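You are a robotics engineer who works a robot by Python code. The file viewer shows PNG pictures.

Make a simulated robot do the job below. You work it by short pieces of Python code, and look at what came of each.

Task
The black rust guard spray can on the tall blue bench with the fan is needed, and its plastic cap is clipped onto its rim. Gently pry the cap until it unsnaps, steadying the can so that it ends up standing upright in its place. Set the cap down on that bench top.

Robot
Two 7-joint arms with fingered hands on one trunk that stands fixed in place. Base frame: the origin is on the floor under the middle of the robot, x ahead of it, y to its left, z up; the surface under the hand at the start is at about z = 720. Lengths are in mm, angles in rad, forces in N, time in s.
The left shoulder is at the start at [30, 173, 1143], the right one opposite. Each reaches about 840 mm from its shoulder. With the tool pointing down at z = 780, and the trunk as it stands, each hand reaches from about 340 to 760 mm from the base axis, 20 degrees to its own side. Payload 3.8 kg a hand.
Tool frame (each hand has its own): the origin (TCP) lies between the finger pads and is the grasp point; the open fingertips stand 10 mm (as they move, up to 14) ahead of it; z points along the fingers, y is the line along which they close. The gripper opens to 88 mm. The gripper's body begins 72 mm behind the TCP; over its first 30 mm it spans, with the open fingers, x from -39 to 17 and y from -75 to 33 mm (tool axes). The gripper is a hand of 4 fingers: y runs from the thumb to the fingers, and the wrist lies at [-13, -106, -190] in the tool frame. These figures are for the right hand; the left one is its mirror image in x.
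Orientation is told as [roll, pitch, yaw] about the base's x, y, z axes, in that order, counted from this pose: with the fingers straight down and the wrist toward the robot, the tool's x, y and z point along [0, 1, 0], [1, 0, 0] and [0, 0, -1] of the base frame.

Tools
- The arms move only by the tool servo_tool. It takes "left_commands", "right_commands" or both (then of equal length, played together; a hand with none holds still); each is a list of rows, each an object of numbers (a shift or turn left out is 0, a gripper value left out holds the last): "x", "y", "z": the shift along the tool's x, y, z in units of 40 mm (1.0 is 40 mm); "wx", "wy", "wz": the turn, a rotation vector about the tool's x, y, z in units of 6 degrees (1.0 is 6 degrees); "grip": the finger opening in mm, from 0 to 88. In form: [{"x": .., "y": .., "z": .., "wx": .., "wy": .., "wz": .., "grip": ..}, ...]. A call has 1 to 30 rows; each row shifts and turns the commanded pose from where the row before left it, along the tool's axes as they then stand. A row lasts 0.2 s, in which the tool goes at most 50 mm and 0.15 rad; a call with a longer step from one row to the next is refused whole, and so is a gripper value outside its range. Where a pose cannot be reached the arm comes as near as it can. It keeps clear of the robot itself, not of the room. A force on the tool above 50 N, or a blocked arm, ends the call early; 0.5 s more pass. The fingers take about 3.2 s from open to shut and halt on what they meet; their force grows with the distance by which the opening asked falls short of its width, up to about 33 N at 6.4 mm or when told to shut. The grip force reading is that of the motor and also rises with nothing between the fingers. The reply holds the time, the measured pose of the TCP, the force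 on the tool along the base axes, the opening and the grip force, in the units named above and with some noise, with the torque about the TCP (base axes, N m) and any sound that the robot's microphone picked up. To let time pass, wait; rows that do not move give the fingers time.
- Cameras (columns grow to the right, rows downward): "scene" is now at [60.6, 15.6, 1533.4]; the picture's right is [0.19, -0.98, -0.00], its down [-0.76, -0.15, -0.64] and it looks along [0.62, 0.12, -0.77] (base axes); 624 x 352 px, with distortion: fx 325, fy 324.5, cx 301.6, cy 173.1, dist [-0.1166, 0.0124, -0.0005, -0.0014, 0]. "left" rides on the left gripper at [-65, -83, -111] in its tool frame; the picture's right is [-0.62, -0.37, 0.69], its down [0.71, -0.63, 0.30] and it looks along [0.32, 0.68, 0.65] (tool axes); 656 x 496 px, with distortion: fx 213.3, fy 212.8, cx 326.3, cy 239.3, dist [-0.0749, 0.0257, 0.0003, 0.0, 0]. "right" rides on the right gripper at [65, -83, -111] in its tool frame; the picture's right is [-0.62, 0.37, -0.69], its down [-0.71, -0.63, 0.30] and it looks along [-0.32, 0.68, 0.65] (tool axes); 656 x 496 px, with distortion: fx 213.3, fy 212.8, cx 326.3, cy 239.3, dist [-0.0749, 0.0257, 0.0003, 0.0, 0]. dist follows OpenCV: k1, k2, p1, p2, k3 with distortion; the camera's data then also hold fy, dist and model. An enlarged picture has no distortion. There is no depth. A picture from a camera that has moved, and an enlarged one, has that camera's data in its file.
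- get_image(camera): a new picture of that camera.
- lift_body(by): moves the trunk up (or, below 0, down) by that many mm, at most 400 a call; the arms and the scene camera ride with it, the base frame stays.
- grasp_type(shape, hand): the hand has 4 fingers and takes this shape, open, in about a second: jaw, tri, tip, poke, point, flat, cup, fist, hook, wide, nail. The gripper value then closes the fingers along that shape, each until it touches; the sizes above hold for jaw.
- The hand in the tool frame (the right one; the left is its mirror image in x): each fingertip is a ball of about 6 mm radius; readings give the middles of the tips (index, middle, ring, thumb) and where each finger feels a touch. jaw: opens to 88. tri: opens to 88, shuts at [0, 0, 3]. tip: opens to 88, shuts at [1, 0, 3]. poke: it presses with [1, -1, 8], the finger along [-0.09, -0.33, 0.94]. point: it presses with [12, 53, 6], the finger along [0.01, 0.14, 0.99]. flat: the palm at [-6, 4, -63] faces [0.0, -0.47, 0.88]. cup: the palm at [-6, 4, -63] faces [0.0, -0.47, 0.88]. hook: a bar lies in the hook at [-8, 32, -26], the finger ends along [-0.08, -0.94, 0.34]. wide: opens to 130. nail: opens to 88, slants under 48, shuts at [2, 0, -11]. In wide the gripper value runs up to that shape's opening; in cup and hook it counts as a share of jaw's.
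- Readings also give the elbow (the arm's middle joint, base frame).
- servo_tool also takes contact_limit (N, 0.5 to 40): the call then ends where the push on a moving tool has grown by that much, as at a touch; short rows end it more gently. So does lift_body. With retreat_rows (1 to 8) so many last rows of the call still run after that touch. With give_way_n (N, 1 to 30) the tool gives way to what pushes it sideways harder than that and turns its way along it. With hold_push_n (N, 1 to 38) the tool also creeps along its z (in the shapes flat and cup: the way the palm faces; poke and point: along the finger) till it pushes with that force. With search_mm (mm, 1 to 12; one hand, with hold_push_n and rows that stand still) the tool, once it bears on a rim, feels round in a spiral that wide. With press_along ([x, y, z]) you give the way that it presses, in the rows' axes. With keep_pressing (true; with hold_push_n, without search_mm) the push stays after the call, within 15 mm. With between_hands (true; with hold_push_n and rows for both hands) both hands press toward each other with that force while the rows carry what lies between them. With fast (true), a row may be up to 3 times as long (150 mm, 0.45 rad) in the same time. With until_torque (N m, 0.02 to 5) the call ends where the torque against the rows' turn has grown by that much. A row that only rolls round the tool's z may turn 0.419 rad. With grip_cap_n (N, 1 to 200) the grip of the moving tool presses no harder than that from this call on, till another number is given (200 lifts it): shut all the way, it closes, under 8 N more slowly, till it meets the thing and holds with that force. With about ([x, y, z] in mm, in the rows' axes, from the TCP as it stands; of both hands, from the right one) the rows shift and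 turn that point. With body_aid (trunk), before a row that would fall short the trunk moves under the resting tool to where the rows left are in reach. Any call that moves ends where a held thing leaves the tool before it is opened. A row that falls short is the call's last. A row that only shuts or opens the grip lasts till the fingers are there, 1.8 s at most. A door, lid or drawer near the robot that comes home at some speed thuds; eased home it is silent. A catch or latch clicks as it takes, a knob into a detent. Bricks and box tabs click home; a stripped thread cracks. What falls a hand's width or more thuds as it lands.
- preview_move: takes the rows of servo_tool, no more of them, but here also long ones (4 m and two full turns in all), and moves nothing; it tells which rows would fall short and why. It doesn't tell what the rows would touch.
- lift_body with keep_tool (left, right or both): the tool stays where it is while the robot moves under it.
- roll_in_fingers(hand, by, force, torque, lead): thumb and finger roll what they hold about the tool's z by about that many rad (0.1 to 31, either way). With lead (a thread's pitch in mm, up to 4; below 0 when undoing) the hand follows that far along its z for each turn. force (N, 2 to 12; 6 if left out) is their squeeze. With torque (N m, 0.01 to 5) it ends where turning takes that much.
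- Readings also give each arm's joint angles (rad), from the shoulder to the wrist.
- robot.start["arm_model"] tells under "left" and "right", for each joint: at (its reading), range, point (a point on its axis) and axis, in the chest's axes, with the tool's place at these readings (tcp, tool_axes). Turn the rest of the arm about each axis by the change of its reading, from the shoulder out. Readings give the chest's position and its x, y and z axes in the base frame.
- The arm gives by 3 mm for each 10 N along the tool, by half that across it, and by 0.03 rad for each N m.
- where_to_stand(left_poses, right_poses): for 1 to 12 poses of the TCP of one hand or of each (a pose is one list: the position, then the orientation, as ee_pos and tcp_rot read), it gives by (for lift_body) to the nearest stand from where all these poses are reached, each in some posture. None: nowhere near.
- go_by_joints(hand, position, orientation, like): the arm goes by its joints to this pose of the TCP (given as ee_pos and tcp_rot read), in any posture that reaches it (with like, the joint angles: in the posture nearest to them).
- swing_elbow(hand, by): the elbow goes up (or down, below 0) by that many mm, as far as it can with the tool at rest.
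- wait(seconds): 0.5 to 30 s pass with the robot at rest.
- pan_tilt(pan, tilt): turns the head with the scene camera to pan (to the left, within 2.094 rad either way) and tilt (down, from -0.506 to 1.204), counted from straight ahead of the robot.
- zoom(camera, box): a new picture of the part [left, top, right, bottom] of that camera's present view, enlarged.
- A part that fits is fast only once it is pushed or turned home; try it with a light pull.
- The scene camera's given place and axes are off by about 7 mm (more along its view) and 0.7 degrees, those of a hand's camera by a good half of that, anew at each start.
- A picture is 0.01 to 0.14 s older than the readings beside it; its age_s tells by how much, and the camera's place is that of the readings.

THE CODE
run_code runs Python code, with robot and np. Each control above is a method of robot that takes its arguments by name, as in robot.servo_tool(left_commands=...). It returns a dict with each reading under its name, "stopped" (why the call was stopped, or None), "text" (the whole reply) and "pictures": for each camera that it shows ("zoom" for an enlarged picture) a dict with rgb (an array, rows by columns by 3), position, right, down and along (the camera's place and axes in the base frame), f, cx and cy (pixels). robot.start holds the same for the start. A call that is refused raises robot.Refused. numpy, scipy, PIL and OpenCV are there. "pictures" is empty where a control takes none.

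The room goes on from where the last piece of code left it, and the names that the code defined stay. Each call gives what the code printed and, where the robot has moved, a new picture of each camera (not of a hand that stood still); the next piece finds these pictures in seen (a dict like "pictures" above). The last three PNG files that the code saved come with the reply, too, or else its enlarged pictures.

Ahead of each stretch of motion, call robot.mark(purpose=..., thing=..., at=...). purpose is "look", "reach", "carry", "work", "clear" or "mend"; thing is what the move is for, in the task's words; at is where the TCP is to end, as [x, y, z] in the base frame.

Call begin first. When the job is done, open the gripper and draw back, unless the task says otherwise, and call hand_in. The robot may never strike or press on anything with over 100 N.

Request:
begin()

```text
The code runs in /workdir/runs/start0.
time: 0.0
left_ee_pos: [477.3, 90.5, 1098.9]
left_tcp_rot: [0.001, -0.001, -0.001]
left_contact_force: [0.1, 0.2, -0.9]
left_torque: [0.0, -0.01, 0.03]
left_width: 87.6
left_grasp_force: 0.2
left_shape: jaw
left_fingertips: [[-4.7, 48.9, 2.6], [9.0, 49.1, 3.5], [23.2, 49.4, -0.3], [-0.1, -50.0, 1.7]]
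left_joint angles: [-0.253, 0.291, 0.086, 2.07, -1.204, 0.532, 1.213]
left_elbow: [151.7, 244.4, 1436.3]
right_ee_pos: [522.9, -282.8, 1144.9]
right_tcp_rot: [0.0, 0.0, 0.0]
right_contact_force: [-0.1, 0.0, -0.5]
right_torque: [0.02, -0.01, 0.01]
right_width: 87.6
right_grasp_force: 0.0
right_shape: jaw
right_fingertips: [[4.7, 49.1, 2.3], [-8.1, 49.9, 2.8], [-22.9, 50.0, 0.6], [0.4, -49.9, 0.6]]
right_joint angles: [-0.096, 0.218, -0.258, 1.768, -0.297, 0.482, -0.04]
right_elbow: [134.4, -276.4, 1431.6]
trunk travel left (down, up): [-150.0, 440.0]
chest position: [-1.8, 0.2, 1144.4]
chest axes: [[1.0, 0.0, -0.0002], [0.0, 1.0, 0.0], [0.0002, 0.0, 1.0]]
head pan, tilt: [0.192, 0.881]
at 0 s; pictures: scene, right, left
```

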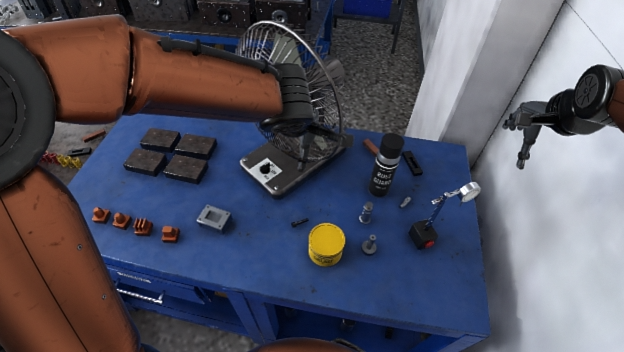

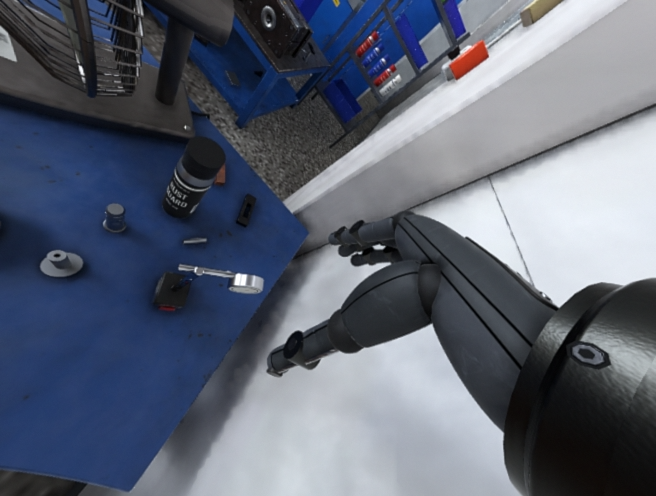

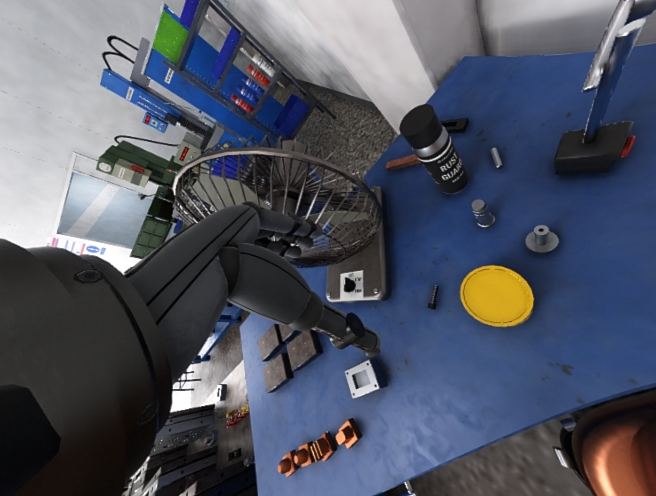

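```python
import json
print(robot.start.keys())
for k,v in robot.start['pictures'].items():
    print(k,{a:b for a,b in v.items() if a!='rgb'})
print(robot.start['arm_model'])
from PIL import Image
r=robot.zoom(camera='scene',box=[340,115,440,215])
z1=r['pictures']['zoom']; print({a:b for a,b in z1.items() if a!='rgb'}, z1['rgb'].shape)
Image.fromarray(z1['rgb']).save('z1.png')
r=robot.zoom(camera='right',box=[130,115,260,245])
z2=r['pictures']['zoom']; print({a:b for a,b in z2.items() if a!='rgb'}, z2['rgb'].shape)
Image.fromarray(z2['rgb']).save('z2.png')
r=robot.zoom(camera='left',box=[375,85,505,215])
z3=r['pictures']['zoom']; print({a:b for a,b in z3.items() if a!='rgb'}, z3['rgb'].shape)
Image.fromarray(z3['rgb']).save('z3.png')
```

```text
dict_keys(['stopped', 'text', 'time', 'left_ee_pos', 'left_tcp_rot', 'left_contact_force', 'left_torque', 'left_width', 'left_grasp_force', 'left_shape', 'left_fingertips', 'left_joint angles', 'left_elbow', 'right_ee_pos', 'right_tcp_rot', 'right_contact_force', 'right_torque', 'right_width', 'right_grasp_force', 'right_shape', 'right_fingertips', 'right_joint angles', 'right_elbow', 'trunk travel left (down, up)', 'chest position', 'chest axes', 'head pan, tilt', 'pictures', 'arm_model'])
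scene {'position': array([  60.6,   15.6, 1533.4]), 'right': array([ 1.913e-01, -9.815e-01, -1.000e-04]), 'down': array([-0.7573, -0.1475, -0.6362]), 'along': array([ 0.6244,  0.1218, -0.7715]), 'f': 325.0, 'cx': 301.6, 'cy': 173.1, 'fy': 324.5, 'dist': array([-0.1166,  0.0124, -0.0005, -0.0014,  0.    ]), 'model': 'radial', 'age_s': 0.127}
right {'position': array([ 441.1, -217.7, 1255.4]), 'right': array([ 0.3687, -0.62  ,  0.6925]), 'down': array([-0.6301, -0.7144, -0.3041]), 'along': array([ 0.6833, -0.3242, -0.6541]), 'f': 213.3, 'cx': 326.3, 'cy': 239.3, 'fy': 212.8, 'dist': array([-0.0749,  0.0257,  0.0003,  0.    ,  0.    ]), 'model': 'radial', 'age_s': 0.116}
left {'position': array([ 395.7,   24.2, 1210.7]), 'right': array([-0.3676, -0.6197, -0.6935]), 'down': array([-0.6306,  0.7142, -0.3039]), 'along': array([ 0.6835,  0.3257, -0.6532]), 'f': 213.3, 'cx': 326.3, 'cy': 239.3, 'fy': 212.8, 'dist': array([-0.0749,  0.0257,  0.0003,  0.    ,  0.    ]), 'model': 'radial', 'age_s': 0.11}
{'left': {'at': [-0.2536, 0.29095, 0.08482, 2.06926, -1.2048, 0.53302, 1.21335], 'range': [[-2.25147, 2.25147], [-1.46608, 2.05949], [-2.56563, 2.56563], [0.03491, 2.56563], [-2.86234, 2.86234], [-2.00713, 2.00713], [-3.00197, 3.00197]], 'point': [[29.8, 119.3, -148.3], [29.7, 173.5, 0.3], [56.5, 198.7, 89.7], [151.2, 243.4, 292.8], [238.0, 199.4, 263.6], [371.7, 103.1, 146.1], [413.8, 103.1, 90.2]], 'axis': [[-0.0002, 0.3429, 0.9394], [0.251, 0.9093, -0.3319], [-0.2774, -0.2609, -0.9247], [0.3287, 0.8786, -0.3465], [-0.6604, 0.4761, 0.5807], [0.7481, 0.3499, 0.5638], [-0.6019, 0.0001, 0.7986]], 'slides': [False, False, False, False, False, False, False], 'tcp': [477.6, 90.4, -43.7], 'tool_axes': [[0.0001, 1.0, -0.0001], [1.0, -0.0001, 0.0001], [0.0001, -0.0001, -1.0]]}, 'right': {'at':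 [-0.09582, 0.21852, -0.25813, 1.76872, -0.29601, 0.48101, -0.03979], 'range': [[-2.25147, 2.25147], [-1.46608, 2.05949], [-2.56563, 2.56563], [0.03491, 2.56563], [-2.86234, 2.86234], [-2.00713, 2.00713], [-3.00197, 3.00197]], 'point': [[29.8, -119.2, -148.3], [29.7, -173.4, 0.3], [50.6, -203.9, 89.7], [133.4, -277.9, 289.3], [233.6, -291.2, 278.8], [416.4, -295.0, 191.8], [458.5, -295.0, 135.9]], 'axis': [[0.0002, 0.3429, -0.9394], [-0.0958, 0.9351, 0.3413], [0.2156, -0.3152, 0.9242], [0.1555, 0.9455, 0.2862], [0.9029, -0.0184, -0.4296], [0.0318, 0.9992, 0.024], [0.602, 0.0, -0.7985]], 'slides': [False, False, False, False, False, False, False], 'tcp': [522.3, -282.3, 2.0], 'tool_axes': [[0.0, 1.0, 0.0], [1.0, 0.0, 0.0002], [0.0002, 0.0, -1.0]]}}
{'position': array([  60.6,   15.6, 1533.4]), 'right': array([ 1.913e-01, -9.815e-01, -1.000e-04]), 'down': array([-0.7573, -0.1475, -0.6362]), 'along': array([ 0.6244,  0.1218, -0.7715]), 'f': 1107.6, 'cx': 3.9, 'cy': 203.4, 'age_s': 0.127} (350, 624, 3)
{'position': array([ 441.1, -217.7, 1255.4]), 'right': array([ 0.3687, -0.62  ,  0.6925]), 'down': array([-0.6301, -0.7144, -0.3041]), 'along': array([ 0.6833, -0.3242, -0.6541]), 'f': 776.0, 'cx': 827.0, 'cy': 479.8, 'age_s': 0.116} (502, 656, 3)
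{'position': array([ 395.7,   24.2, 1210.7]), 'right': array([-0.3676, -0.6197, -0.6935]), 'down': array([-0.6306,  0.7142, -0.3039]), 'along': array([ 0.6835,  0.3257, -0.6532]), 'f': 768.2, 'cx': -100.8, 'cy': 589.7, 'age_s': 0.11} (502, 656, 3)
at 0 s; pictures: z1.png, z2.png, z3.png
```

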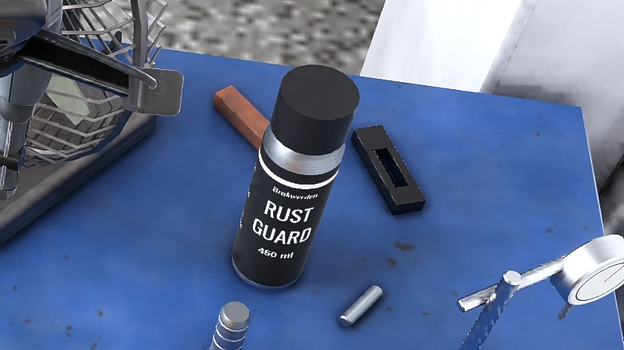

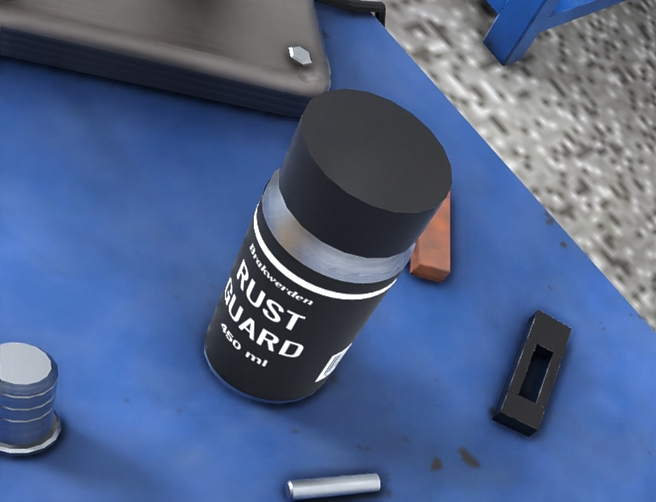

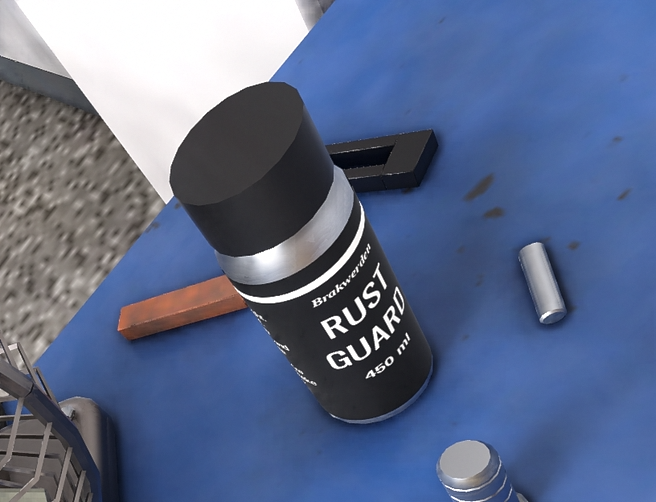

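```python
import cv2
from scipy.optimize import least_squares
from scipy.spatial.transform import Rotation as Rot
np.set_printoptions(precision=2,suppress=True,linewidth=160)
S0=robot.start['pictures']
def ray(c,u,v):
    if 'dist' in c:
        K=np.array([[c['f'],0,c['cx']],[0,c['fy'],c['cy']],[0,0,1.]])
        x,y=cv2.undistortPointsIter(np.array([[[u,v]]],float),K,np.array(c['dist']),None,None,(3,100,1e-9))[0,0]
    else:
        x=(u-c['cx'])/c['f'];y=(v-c['cy'])/c['f']
    d=np.array(c['along'])+x*np.array(c['right'])+y*np.array(c['down'])
    return np.array(c['position'],float),d/np.linalg.norm(d)
def proj(c,P):
    P=np.atleast_2d(P).astype(float)-c['position']
    X=np.stack([P@c['right'],P@c['down'],P@c['along']],1)
    if 'dist' in c:
        K=np.array([[c['f'],0,c['cx']],[0,c['fy'],c['cy']],[0,0,1.]])
        return cv2.projectPoints(X,np.zeros(3),np.zeros(3),K,np.array(c['dist']))[0][:,0]
    return np.stack([c['cx']+c['f']*X[:,0]/X[:,2],c['cy']+c['f']*X[:,1]/X[:,2]],1)
def tri(*obs):
    A=np.zeros((3,3));b=np.zeros(3);rs=[ray(*o) for o in obs]
    for p,d in rs:
        M=np.eye(3)-np.outer(d,d);A+=M;b+=M@p
    X=np.linalg.solve(A,b)
    return X,[round(float(np.linalg.norm(np.cross(X-p,d))),1) for p,d in rs]
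def onz(c,u,v,z):
    p,d=ray(c,u,v);return p+d*(z-p[2])/d[2]
print('cap top',tri((z1,319,92),(z2,376,151),(z3,237,143)))
print('knob top',tri((z1,235,314),(z2,24,363),(z3,465,461)))
print('pin',tri((z1,361,305),(z2,334,486),(z3,541,283)))
print('yellow',tri((S0['scene'],326.5,238),(S0['left'],497,296)))
print('flange',tri((S0['scene'],372,237),(S0['left'],542,230),(S0['right'],58,257)))
print('corner',tri((S0['scene'],465,146),(S0['left'],464,56),(S0['right'],309,233)))
print('corner near',tri((S0['scene'],490,338),(S0['right'],130,491)))
print('dial',tri((S0['scene'],469,191),(S0['right'],246,284)))
for k in S0: Image.fromarray(S0[k]['rgb']).resize((S0[k]['rgb'].shape[1]*2,S0[k]['rgb'].shape[0]*2),Image.LANCZOS).save(k+'2.png')
```

```text
cap top (array([ 694.47, -101.74,  941.46]), [2.6, 3.4, 5.6])
knob top (array([582.58, -69.8 , 796.14]), [2.1, 3.8, 5.8])
pin (array([ 662.33, -185.7 ,  725.05]), [1.8, 6.1, 7.4])
yellow (array([458.59,  27.6 , 798.07]), [1.4, 1.4])
flange (array([487.62, -88.13, 789.37]), [2.1, 5.9, 6.4])
corner (array([ 974.24, -415.45,  708.87]), [4.8, 11.3, 6.8])
corner near (array([ 300.56, -411.81,  708.96]), [2.9, 2.9])
dial (array([ 583.5 , -299.92,  914.21]), [1.1, 1.1])
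at 0 s; pictures: scene2.png, right2.png, left2.png
```

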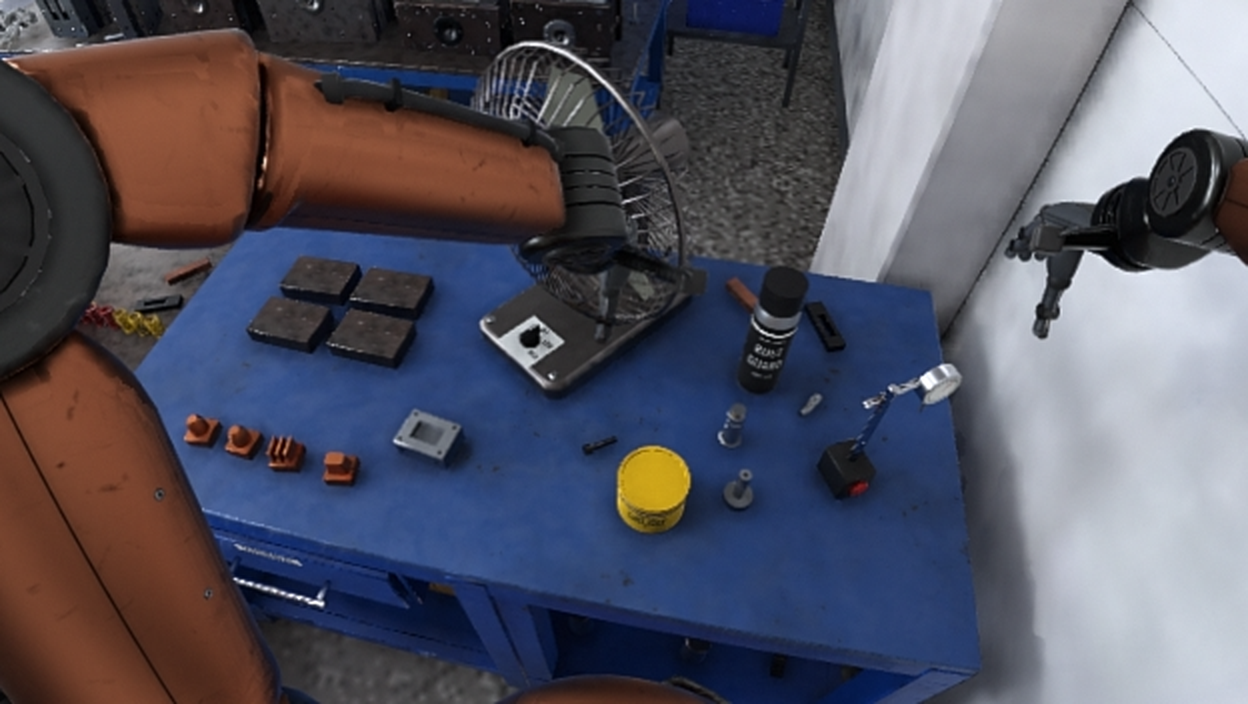

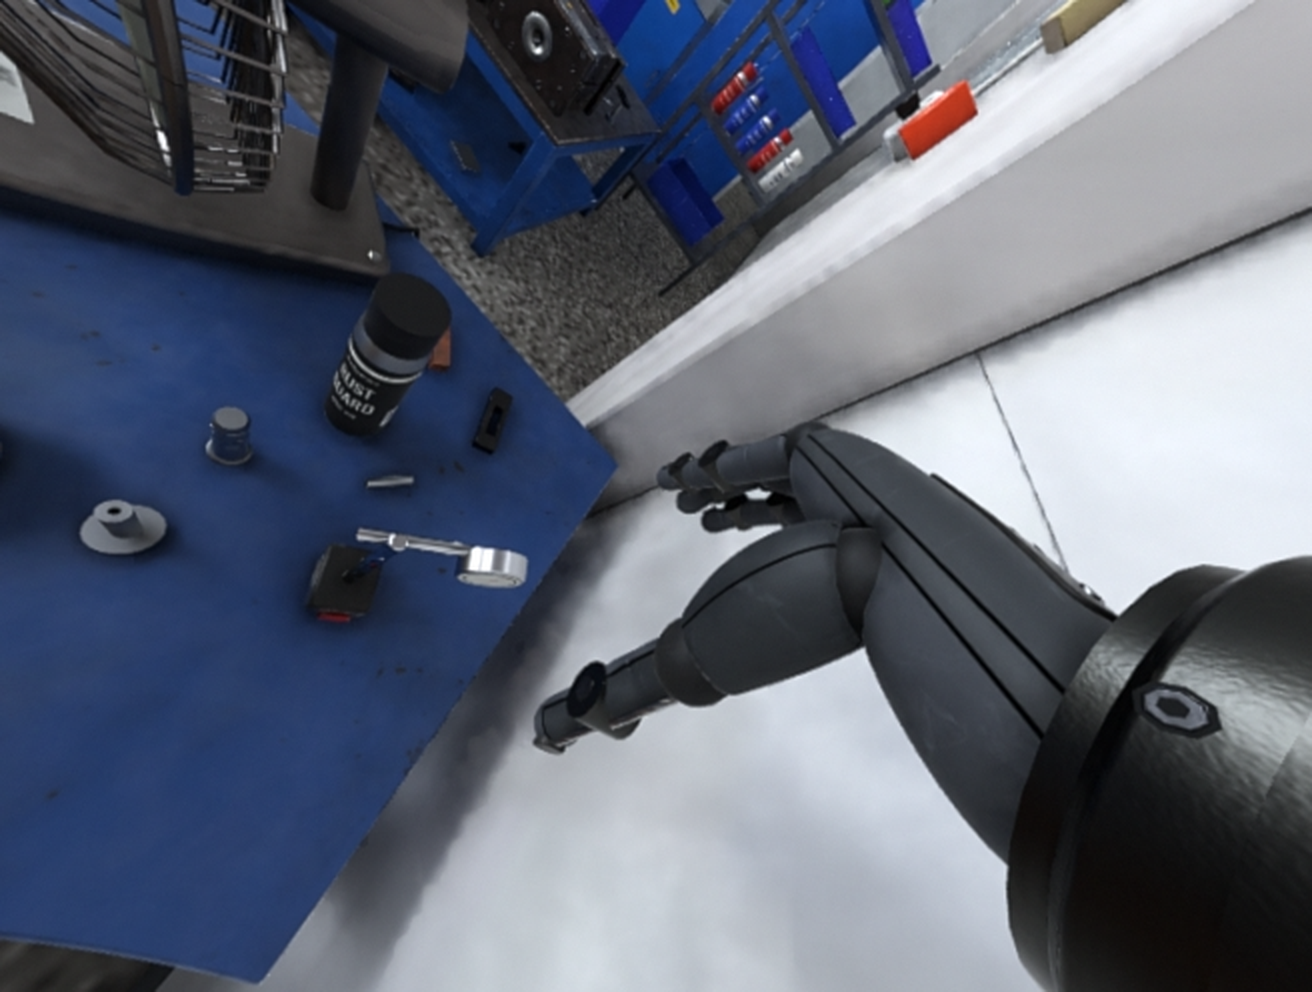

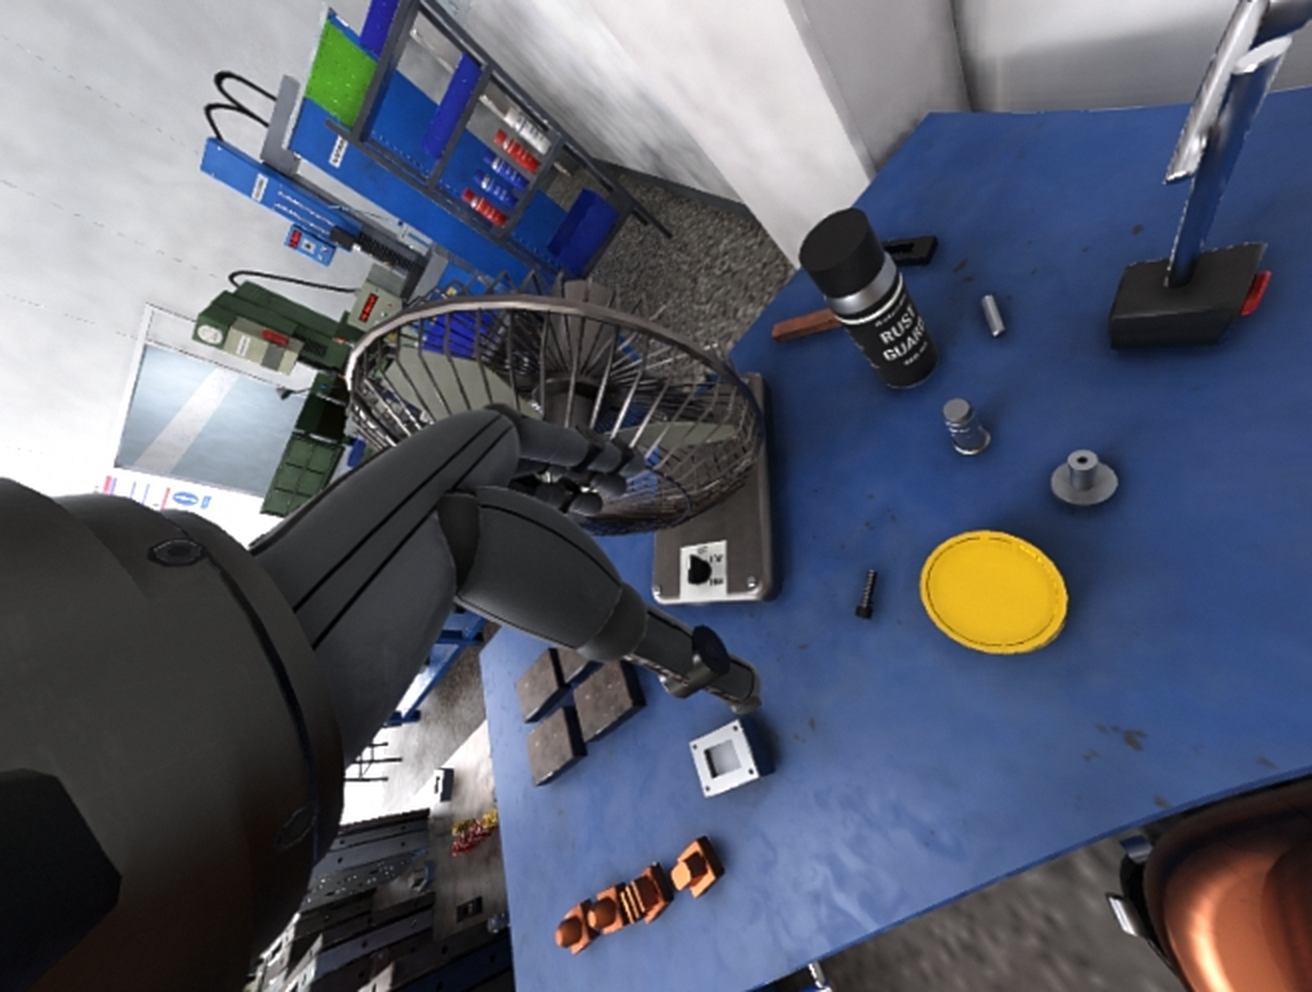

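```python
def Z(cam,box,name=None):
    z=robot.zoom(camera=cam,box=box)['pictures']['zoom']
    if name: Image.fromarray(z['rgb']).resize((z['rgb'].shape[1]*2,z['rgb'].shape[0]*2),Image.LANCZOS).save(name+'.png')
    return z
a1=Z('scene',[225,10,385,205],'a1')
a2=Z('scene',[290,160,500,280],'a2')
a3=Z('left',[160,110,410,310],'a3')
```

```text
at 0 s; pictures: a1.png, a2.png, a3.png
```

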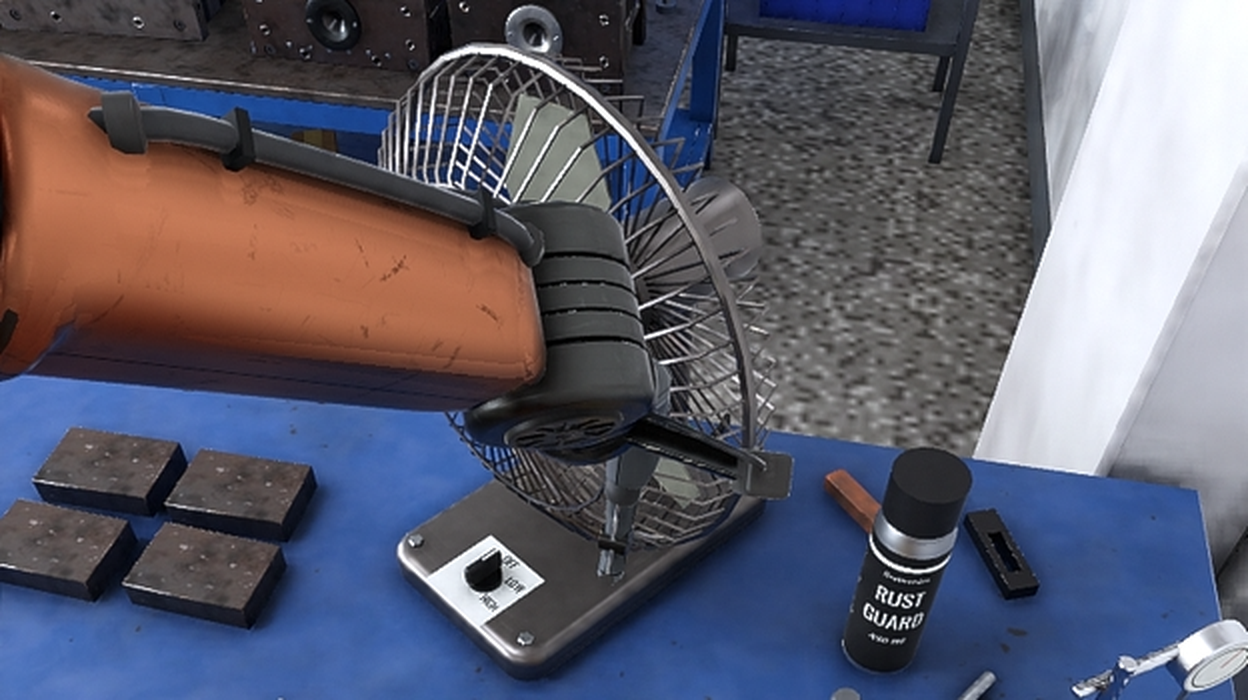

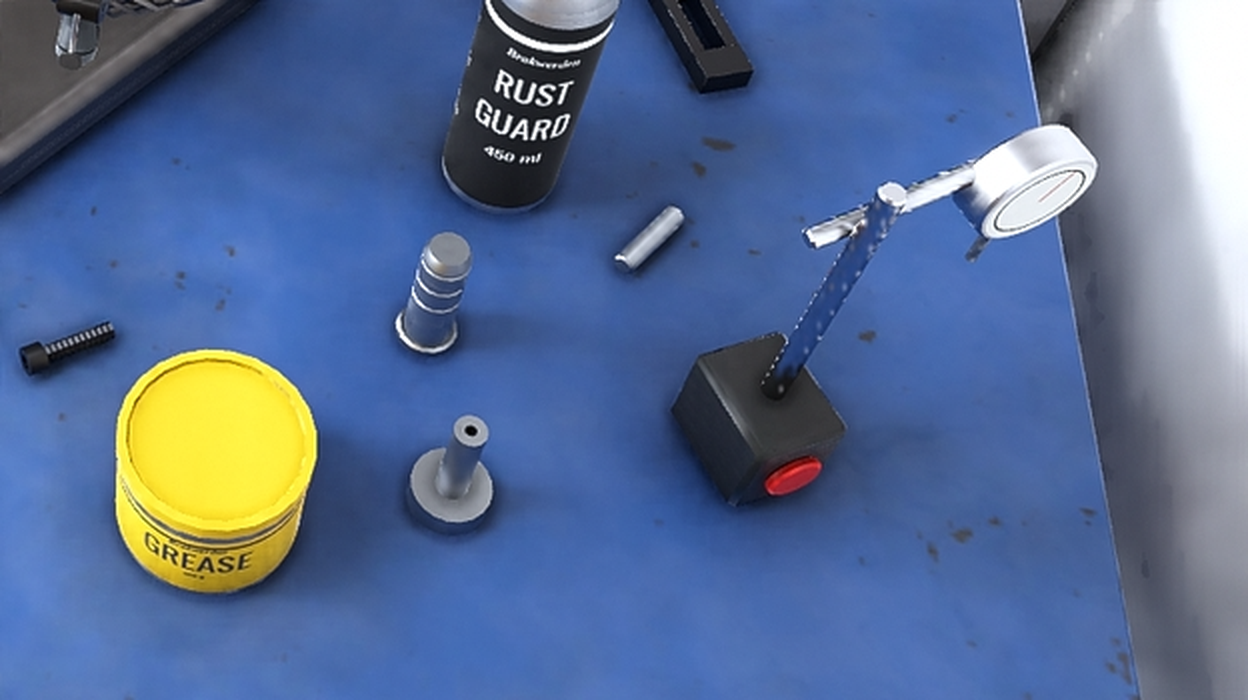

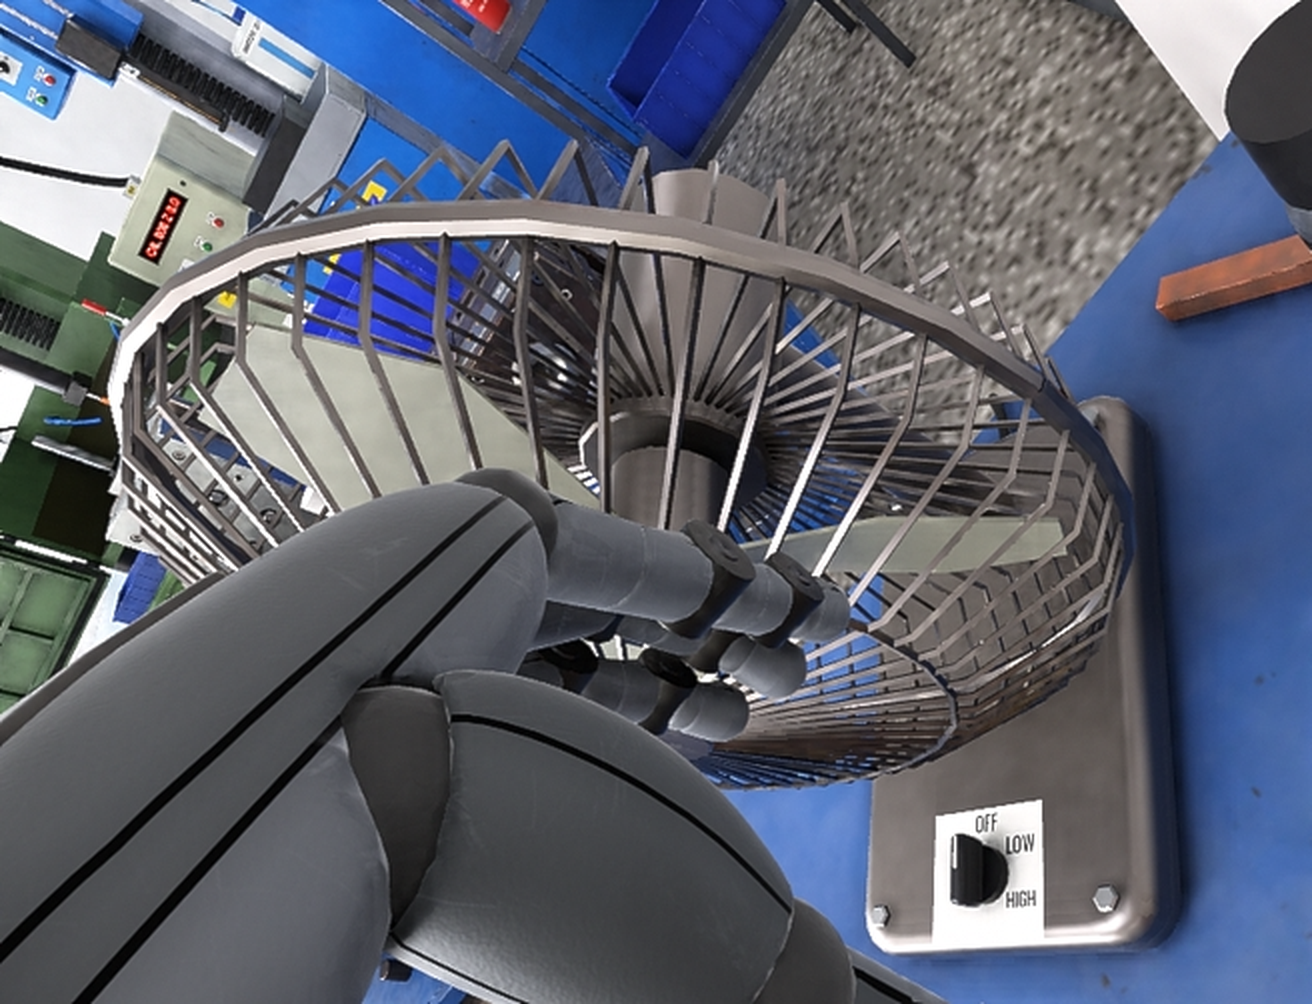

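```python
b1=Z('left',[410,0,656,340],'b1')
b2=Z('right',[20,120,320,330],'b2')
b3=Z('right',[0,0,250,160],'b3')
```

```text
at 0 s; pictures: b1.png, b2.png, b3.png
```

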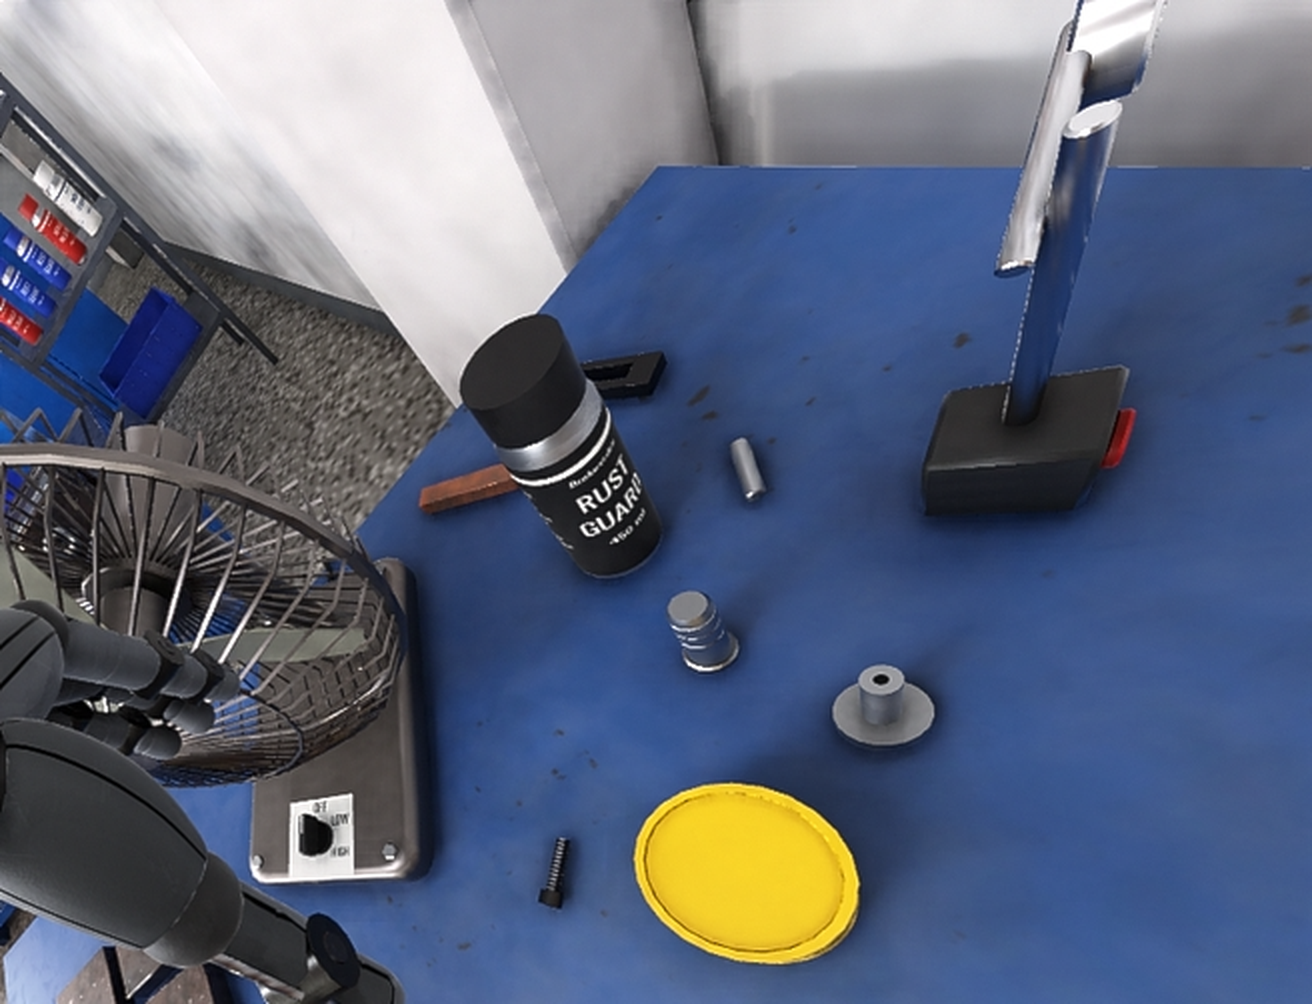

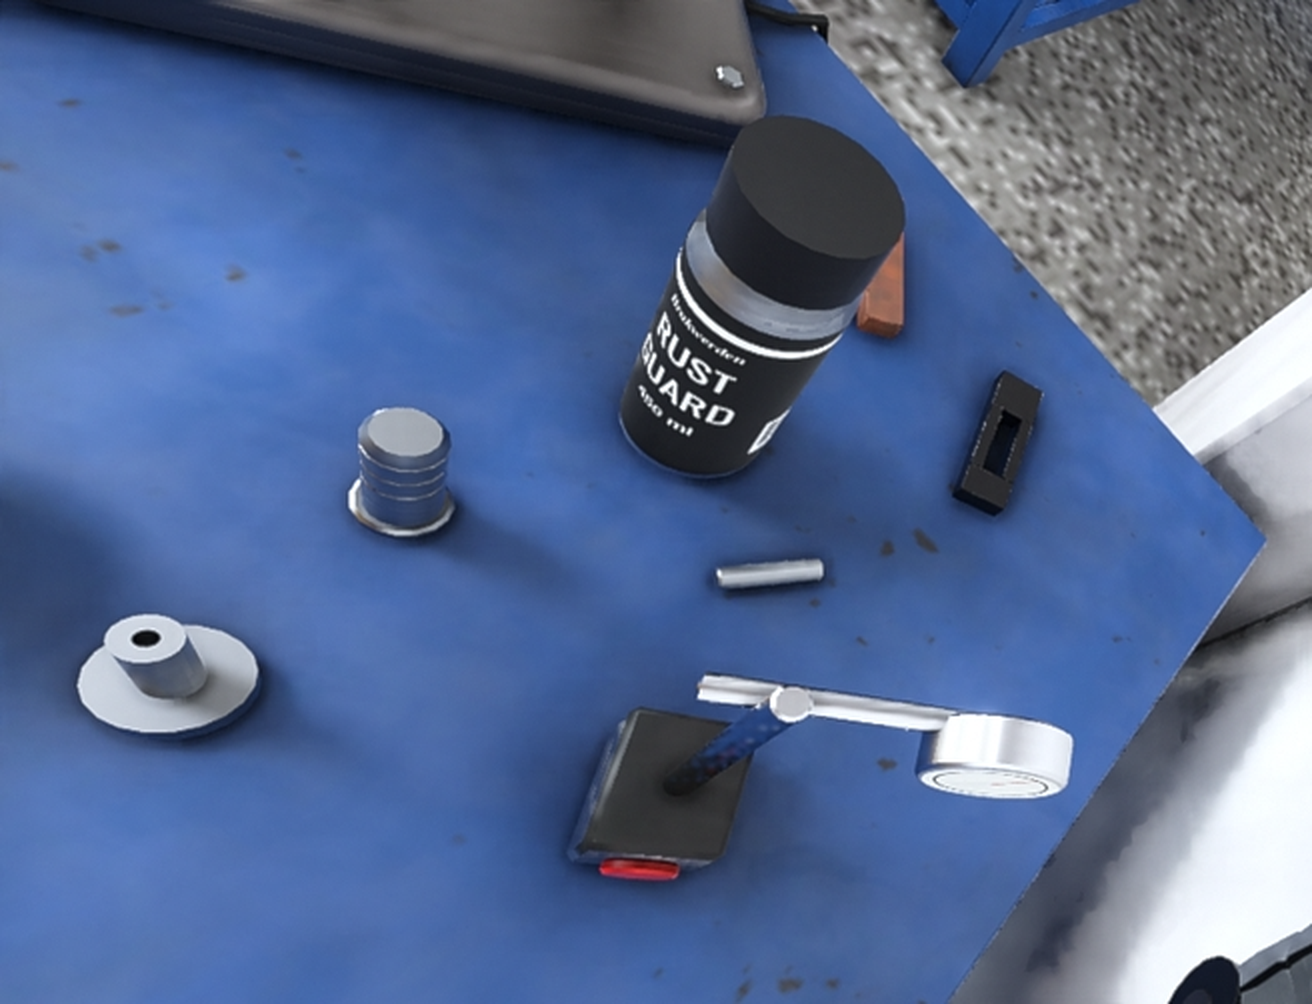

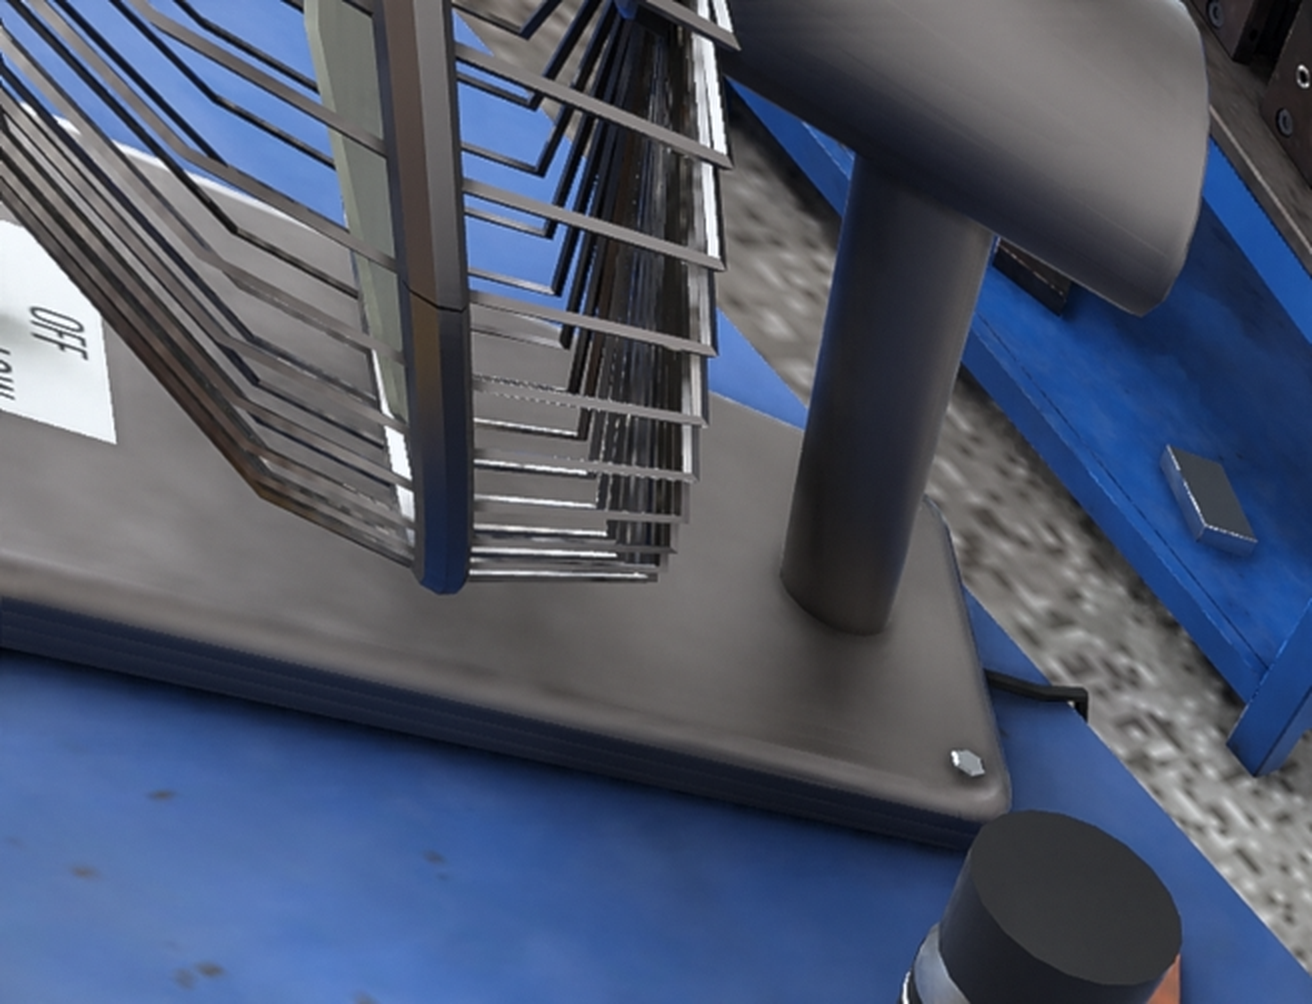

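```python
def h(c,u,v): return (c,u/2-0.25,v/2-0.25)
for c in (z1,a1,a2,S0['scene']): c['id']=0
for c in (z2,b2,b3,S0['right']): c['id']=1
for c in (z3,a3,b1,S0['left']): c['id']=2
pts={
'flange':[h(a2,470.5,431),h(b1,880,679),h(b2,146,638)],
'knob':[h(a2,448,251),h(b1,689,607),h(b2,405,432)],
'post':[h(a2,891,192),h(b1,1093,118),h(b2,790,704)],
'spot1':[h(a2,718,145),h(b1,699,395),h(b2,925,541)],
'spot2':[h(a2,699,169),h(b1,710,414),h(b2,887,548)],
'spot3':[h(a2,868,336),h(b1,962,341),h(b2,886,764)],
'spot4':[h(a2,279,244),h(b1,593,763),h(b2,235,273)],
'corner':[h(a1,1197,490),h(b1,657,166),h(b2,1266,541)],
'cornerN':[h(S0['scene'],980,671),h(S0['right'],263,983)],
'captop':[(z1,319,92),(z2,376,151),(z3,237,143)],
'yellow':[h(a2,217,438),h(b1,745,872)],
'fanbolt1':[h(a1,525,638),h(a3,1105,897)],
'fanbolt2':[h(a1,416,540),h(a3,880,915)],
'lab':[h(a1,544,579),h(a3,1042,800),h(b3,117,443)],
'dial':[h(a2,1030,185),h(b2,997,755)],
}
def adj(c,p):
    Rm=np.stack([c['right'],c['down'],c['along']],1)
    R2=Rm@Rot.from_rotvec(p[3:]).as_matrix()
    d=dict(c); d['position']=c['position']+Rm@p[:3]; d['right'],d['down'],d['along']=R2.T
    return d
names=[n for n in pts if n not in('dial','spot4')]
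X0=np.array([tri(*pts[n])[0] for n in names])
def res(x):
    cp=x[:18].reshape(3,6); zb=x[18]; X=x[19:].reshape(-1,3); r=[]
    for n,P in zip(names,X):
        for c,u,v in pts[n]:
            r+=list((proj(adj(c,cp[c['id']]),P)[0]-[u,v])/0.7)
        if n.startswith(('spot','corner')): r.append((P[2]-zb)/0.3)
    r.append((zb-720)/4)
    for i,s in enumerate([1,.55,.55]):
        r+=list(cp[i,:3]/(np.array([4,4,6])*s))+list(cp[i,3:]/(0.008*s))
    return np.array(r)
sol=least_squares(res,np.r_[np.zeros(18),720,X0.ravel()],x_scale='jac')
CP=sol.x[:18].reshape(3,6);print(CP[:,:3],np.degrees(CP[:,3:]),sol.x[18],sol.cost)
for n,P in zip(names,sol.x[19:].reshape(-1,3)): print(n,P)
A=lambda c:adj(c,CP[c['id']])
for n in ('dial','spot4'): print(n,tri(*[(A(c),u,v) for c,u,v in pts[n]]))
print(np.abs(sol.fun).max())
```

```text
[[ 2.38 -2.53 -3.91]
 [ 0.04 -2.13  3.18]
 [ 1.73  1.66 -3.4 ]] [[-0.21 -0.21 -0.53]
 [ 0.2   0.25 -0.04]
 [ 0.14  0.3   0.4 ]] 720.2201355519979 14.452417024525145
flange [487.99 -89.17 789.8 ]
knob [581.17 -71.02 798.69]
post [ 547.26 -232.46  940.54]
spot1 [ 741.62 -227.59  720.22]
spot2 [ 721.35 -216.44  720.25]
spot3 [ 626.27 -302.26  720.24]
corner [ 962.89 -410.61  720.21]
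cornerN [ 309.54 -411.89  720.18]
captop [ 694.29 -103.11  941.95]
yellow [452.52  25.63 804.29]
fanbolt1 [617.23 201.1  758.69]
fanbolt2 [706.51 327.93 758.33]
lab [686.57 201.63 753.66]
dial (array([ 589.56, -302.83,  909.81]), [1.9, 1.9])
spot4 (array([586.05,  22.71, 757.13]), [13.9, 26.5, 14.5])
1.5902563540427161
at 0 s; pictures: none, as the robot has not moved
```

```python
th=np.linspace(0,2*np.pi,721)
def circ(x,y,z,r): return np.stack([x+r*np.cos(th),y+r*np.sin(th),z+0*th],1)
def dcurve(c,P,u,v): 
    q=proj(c,P); return np.min(np.linalg.norm(q-[u,v],axis=1))
E={'top':[(z2,349,89),(z2,451,178),(z2,404,213),(z2,301,125),(z2,405,105),(z2,335,185),(z3,270,82),(z3,171,180),(z3,200,205),(z3,304,108),(z3,272,172),(z1,316,65),(z1,359,97),(z1,322,120),(z1,280,90)],
'capbot':[(z2,279,185),(z2,310,234),(z2,365,256),(z2,405,249),(z3,218,250),(z3,250,255),(z3,300,230),(z3,333,180),(z1,272,130),(z1,305,154),(z1,338,150)],
'sh':[(z2,263,205),(z2,295,258),(z2,355,283),(z2,392,277),(z3,235,282),(z3,270,284),(z3,320,256),(z3,353,205),(z1,264,150),(z1,300,174),(z1,332,171)],
'bot':[(z2,205,352),(z2,230,390),(z2,275,404),(z2,305,398),(z3,335,418),(z3,365,424),(z3,410,406),(z3,433,368),(z1,233,265),(z1,265,290),(z1,295,282)]}
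def res(x):
    r=[]
    for i,k in enumerate(E):
        P=circ(x[0],x[1],x[2+2*i],x[3+2*i])
        r+=[dcurve(A(c),P,u,v) for c,u,v in E[k]]
    return np.array(r)
s=least_squares(res,[694,-103,942,31,900,31,880,33,722,33],diff_step=1e-4);print(s.x,s.fun)
can=s.x
ims=[]
for c in (z2,z3):
    im=c['rgb'].copy()
    for i in range(4):
        for q in proj(A(c),circ(can[0],can[1],can[2+2*i],can[3+2*i]))[::8]: cv2.circle(im,tuple(np.round(q).astype(int).tolist()),1,(255,0,0),-1)
    ims.append(im)
Image.fromarray(np.hstack(ims)).save('fit.png')
# fan ring
F=[h(a1,480,48),h(a1,560,75),h(a1,640,145),h(a1,705,245),h(a1,742,350),h(a1,750,430),h(a1,425,78),
h(a3,125,370),h(a3,200,275),h(a3,400,222),h(a3,600,225),h(a3,800,268),h(a3,1000,365),h(a3,1120,500),h(b3,415,20),h(b3,437,300),h(b3,443,585)]
def ring(x,off=0,r=None):
    n=np.array([np.cos(x[3])*np.cos(x[4]),np.sin(x[3])*np.cos(x[4]),np.sin(x[4])]);a=np.cross(n,[0,0,1]);a/=np.linalg.norm(a);b=np.cross(n,a)
    r=x[5] if r is None else r
    return x[:3]+off*n+r*(np.outer(np.cos(th),a)+np.outer(np.sin(th),b))
s=least_squares(lambda x:[dcurve(A(c),ring(x),u,v) for c,u,v in F],[760,180,1000,2.53,0.1,180],diff_step=1e-3,x_scale=[100,100,100,1,1,100]);print(s.x,s.fun);fan=s.x
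print(ring(fan)[::30])
```

```text
[ 698.04 -103.29  939.65   29.9   899.31   29.32  878.93   32.07  718.71   31.32] [0.09 0.95 0.74 0.27 3.38 0.57 0.42 0.79 0.39 0.7  1.77 1.15 0.1  0.78 0.36 0.66 0.86 1.12 0.83 0.24 0.19 0.1  0.07 0.63 0.18 1.98 1.22 0.82 0.2  0.32 1.18
 0.96 0.93 0.39 0.1  0.11 1.91 1.24 0.22 0.28 0.87 0.14 0.19 0.21 0.85 1.33 0.33 0.94]
[761.77 189.03 991.61   2.47  -0.03 199.66] [0.66 2.8  0.19 1.46 1.5  0.53 5.67 0.41 1.68 1.42 2.36 2.45 1.54 3.74 1.2  0.8  2.4 ]
[[ 885.89  345.42  991.61]
 [ 882.69  339.27  939.95]
 [ 871.25  322.89  891.81]
 [ 852.35  297.38  850.47]
 [ 827.28  264.49  818.75]
 [ 797.74  226.46  798.81]
 [ 765.75  185.88  792.01]
 [ 733.48  145.51  798.81]
 [ 703.15  108.11  818.75]
 [ 676.81   76.22  850.47]
 [ 656.26   52.02  891.81]
 [ 642.9    37.16  939.95]
 [ 637.64   32.65  991.61]
 [ 640.84   38.8  1043.27]
 [ 652.28   55.18 1091.4 ]
 [ 671.18   80.69 1132.74]
 [ 696.26  113.58 1164.46]
 [ 725.8   151.61 1184.4 ]
 [ 757.79  192.19 1191.2 ]
 [ 790.05  232.56 1184.4 ]
 [ 820.39  269.96 1164.46]
 [ 846.73  301.85 1132.74]
 [ 867.28  326.04 1091.4 ]
 [ 880.64  340.91 1043.27]
 [ 885.89  345.42  991.61]]
at 0 s; pictures: fit.png
```

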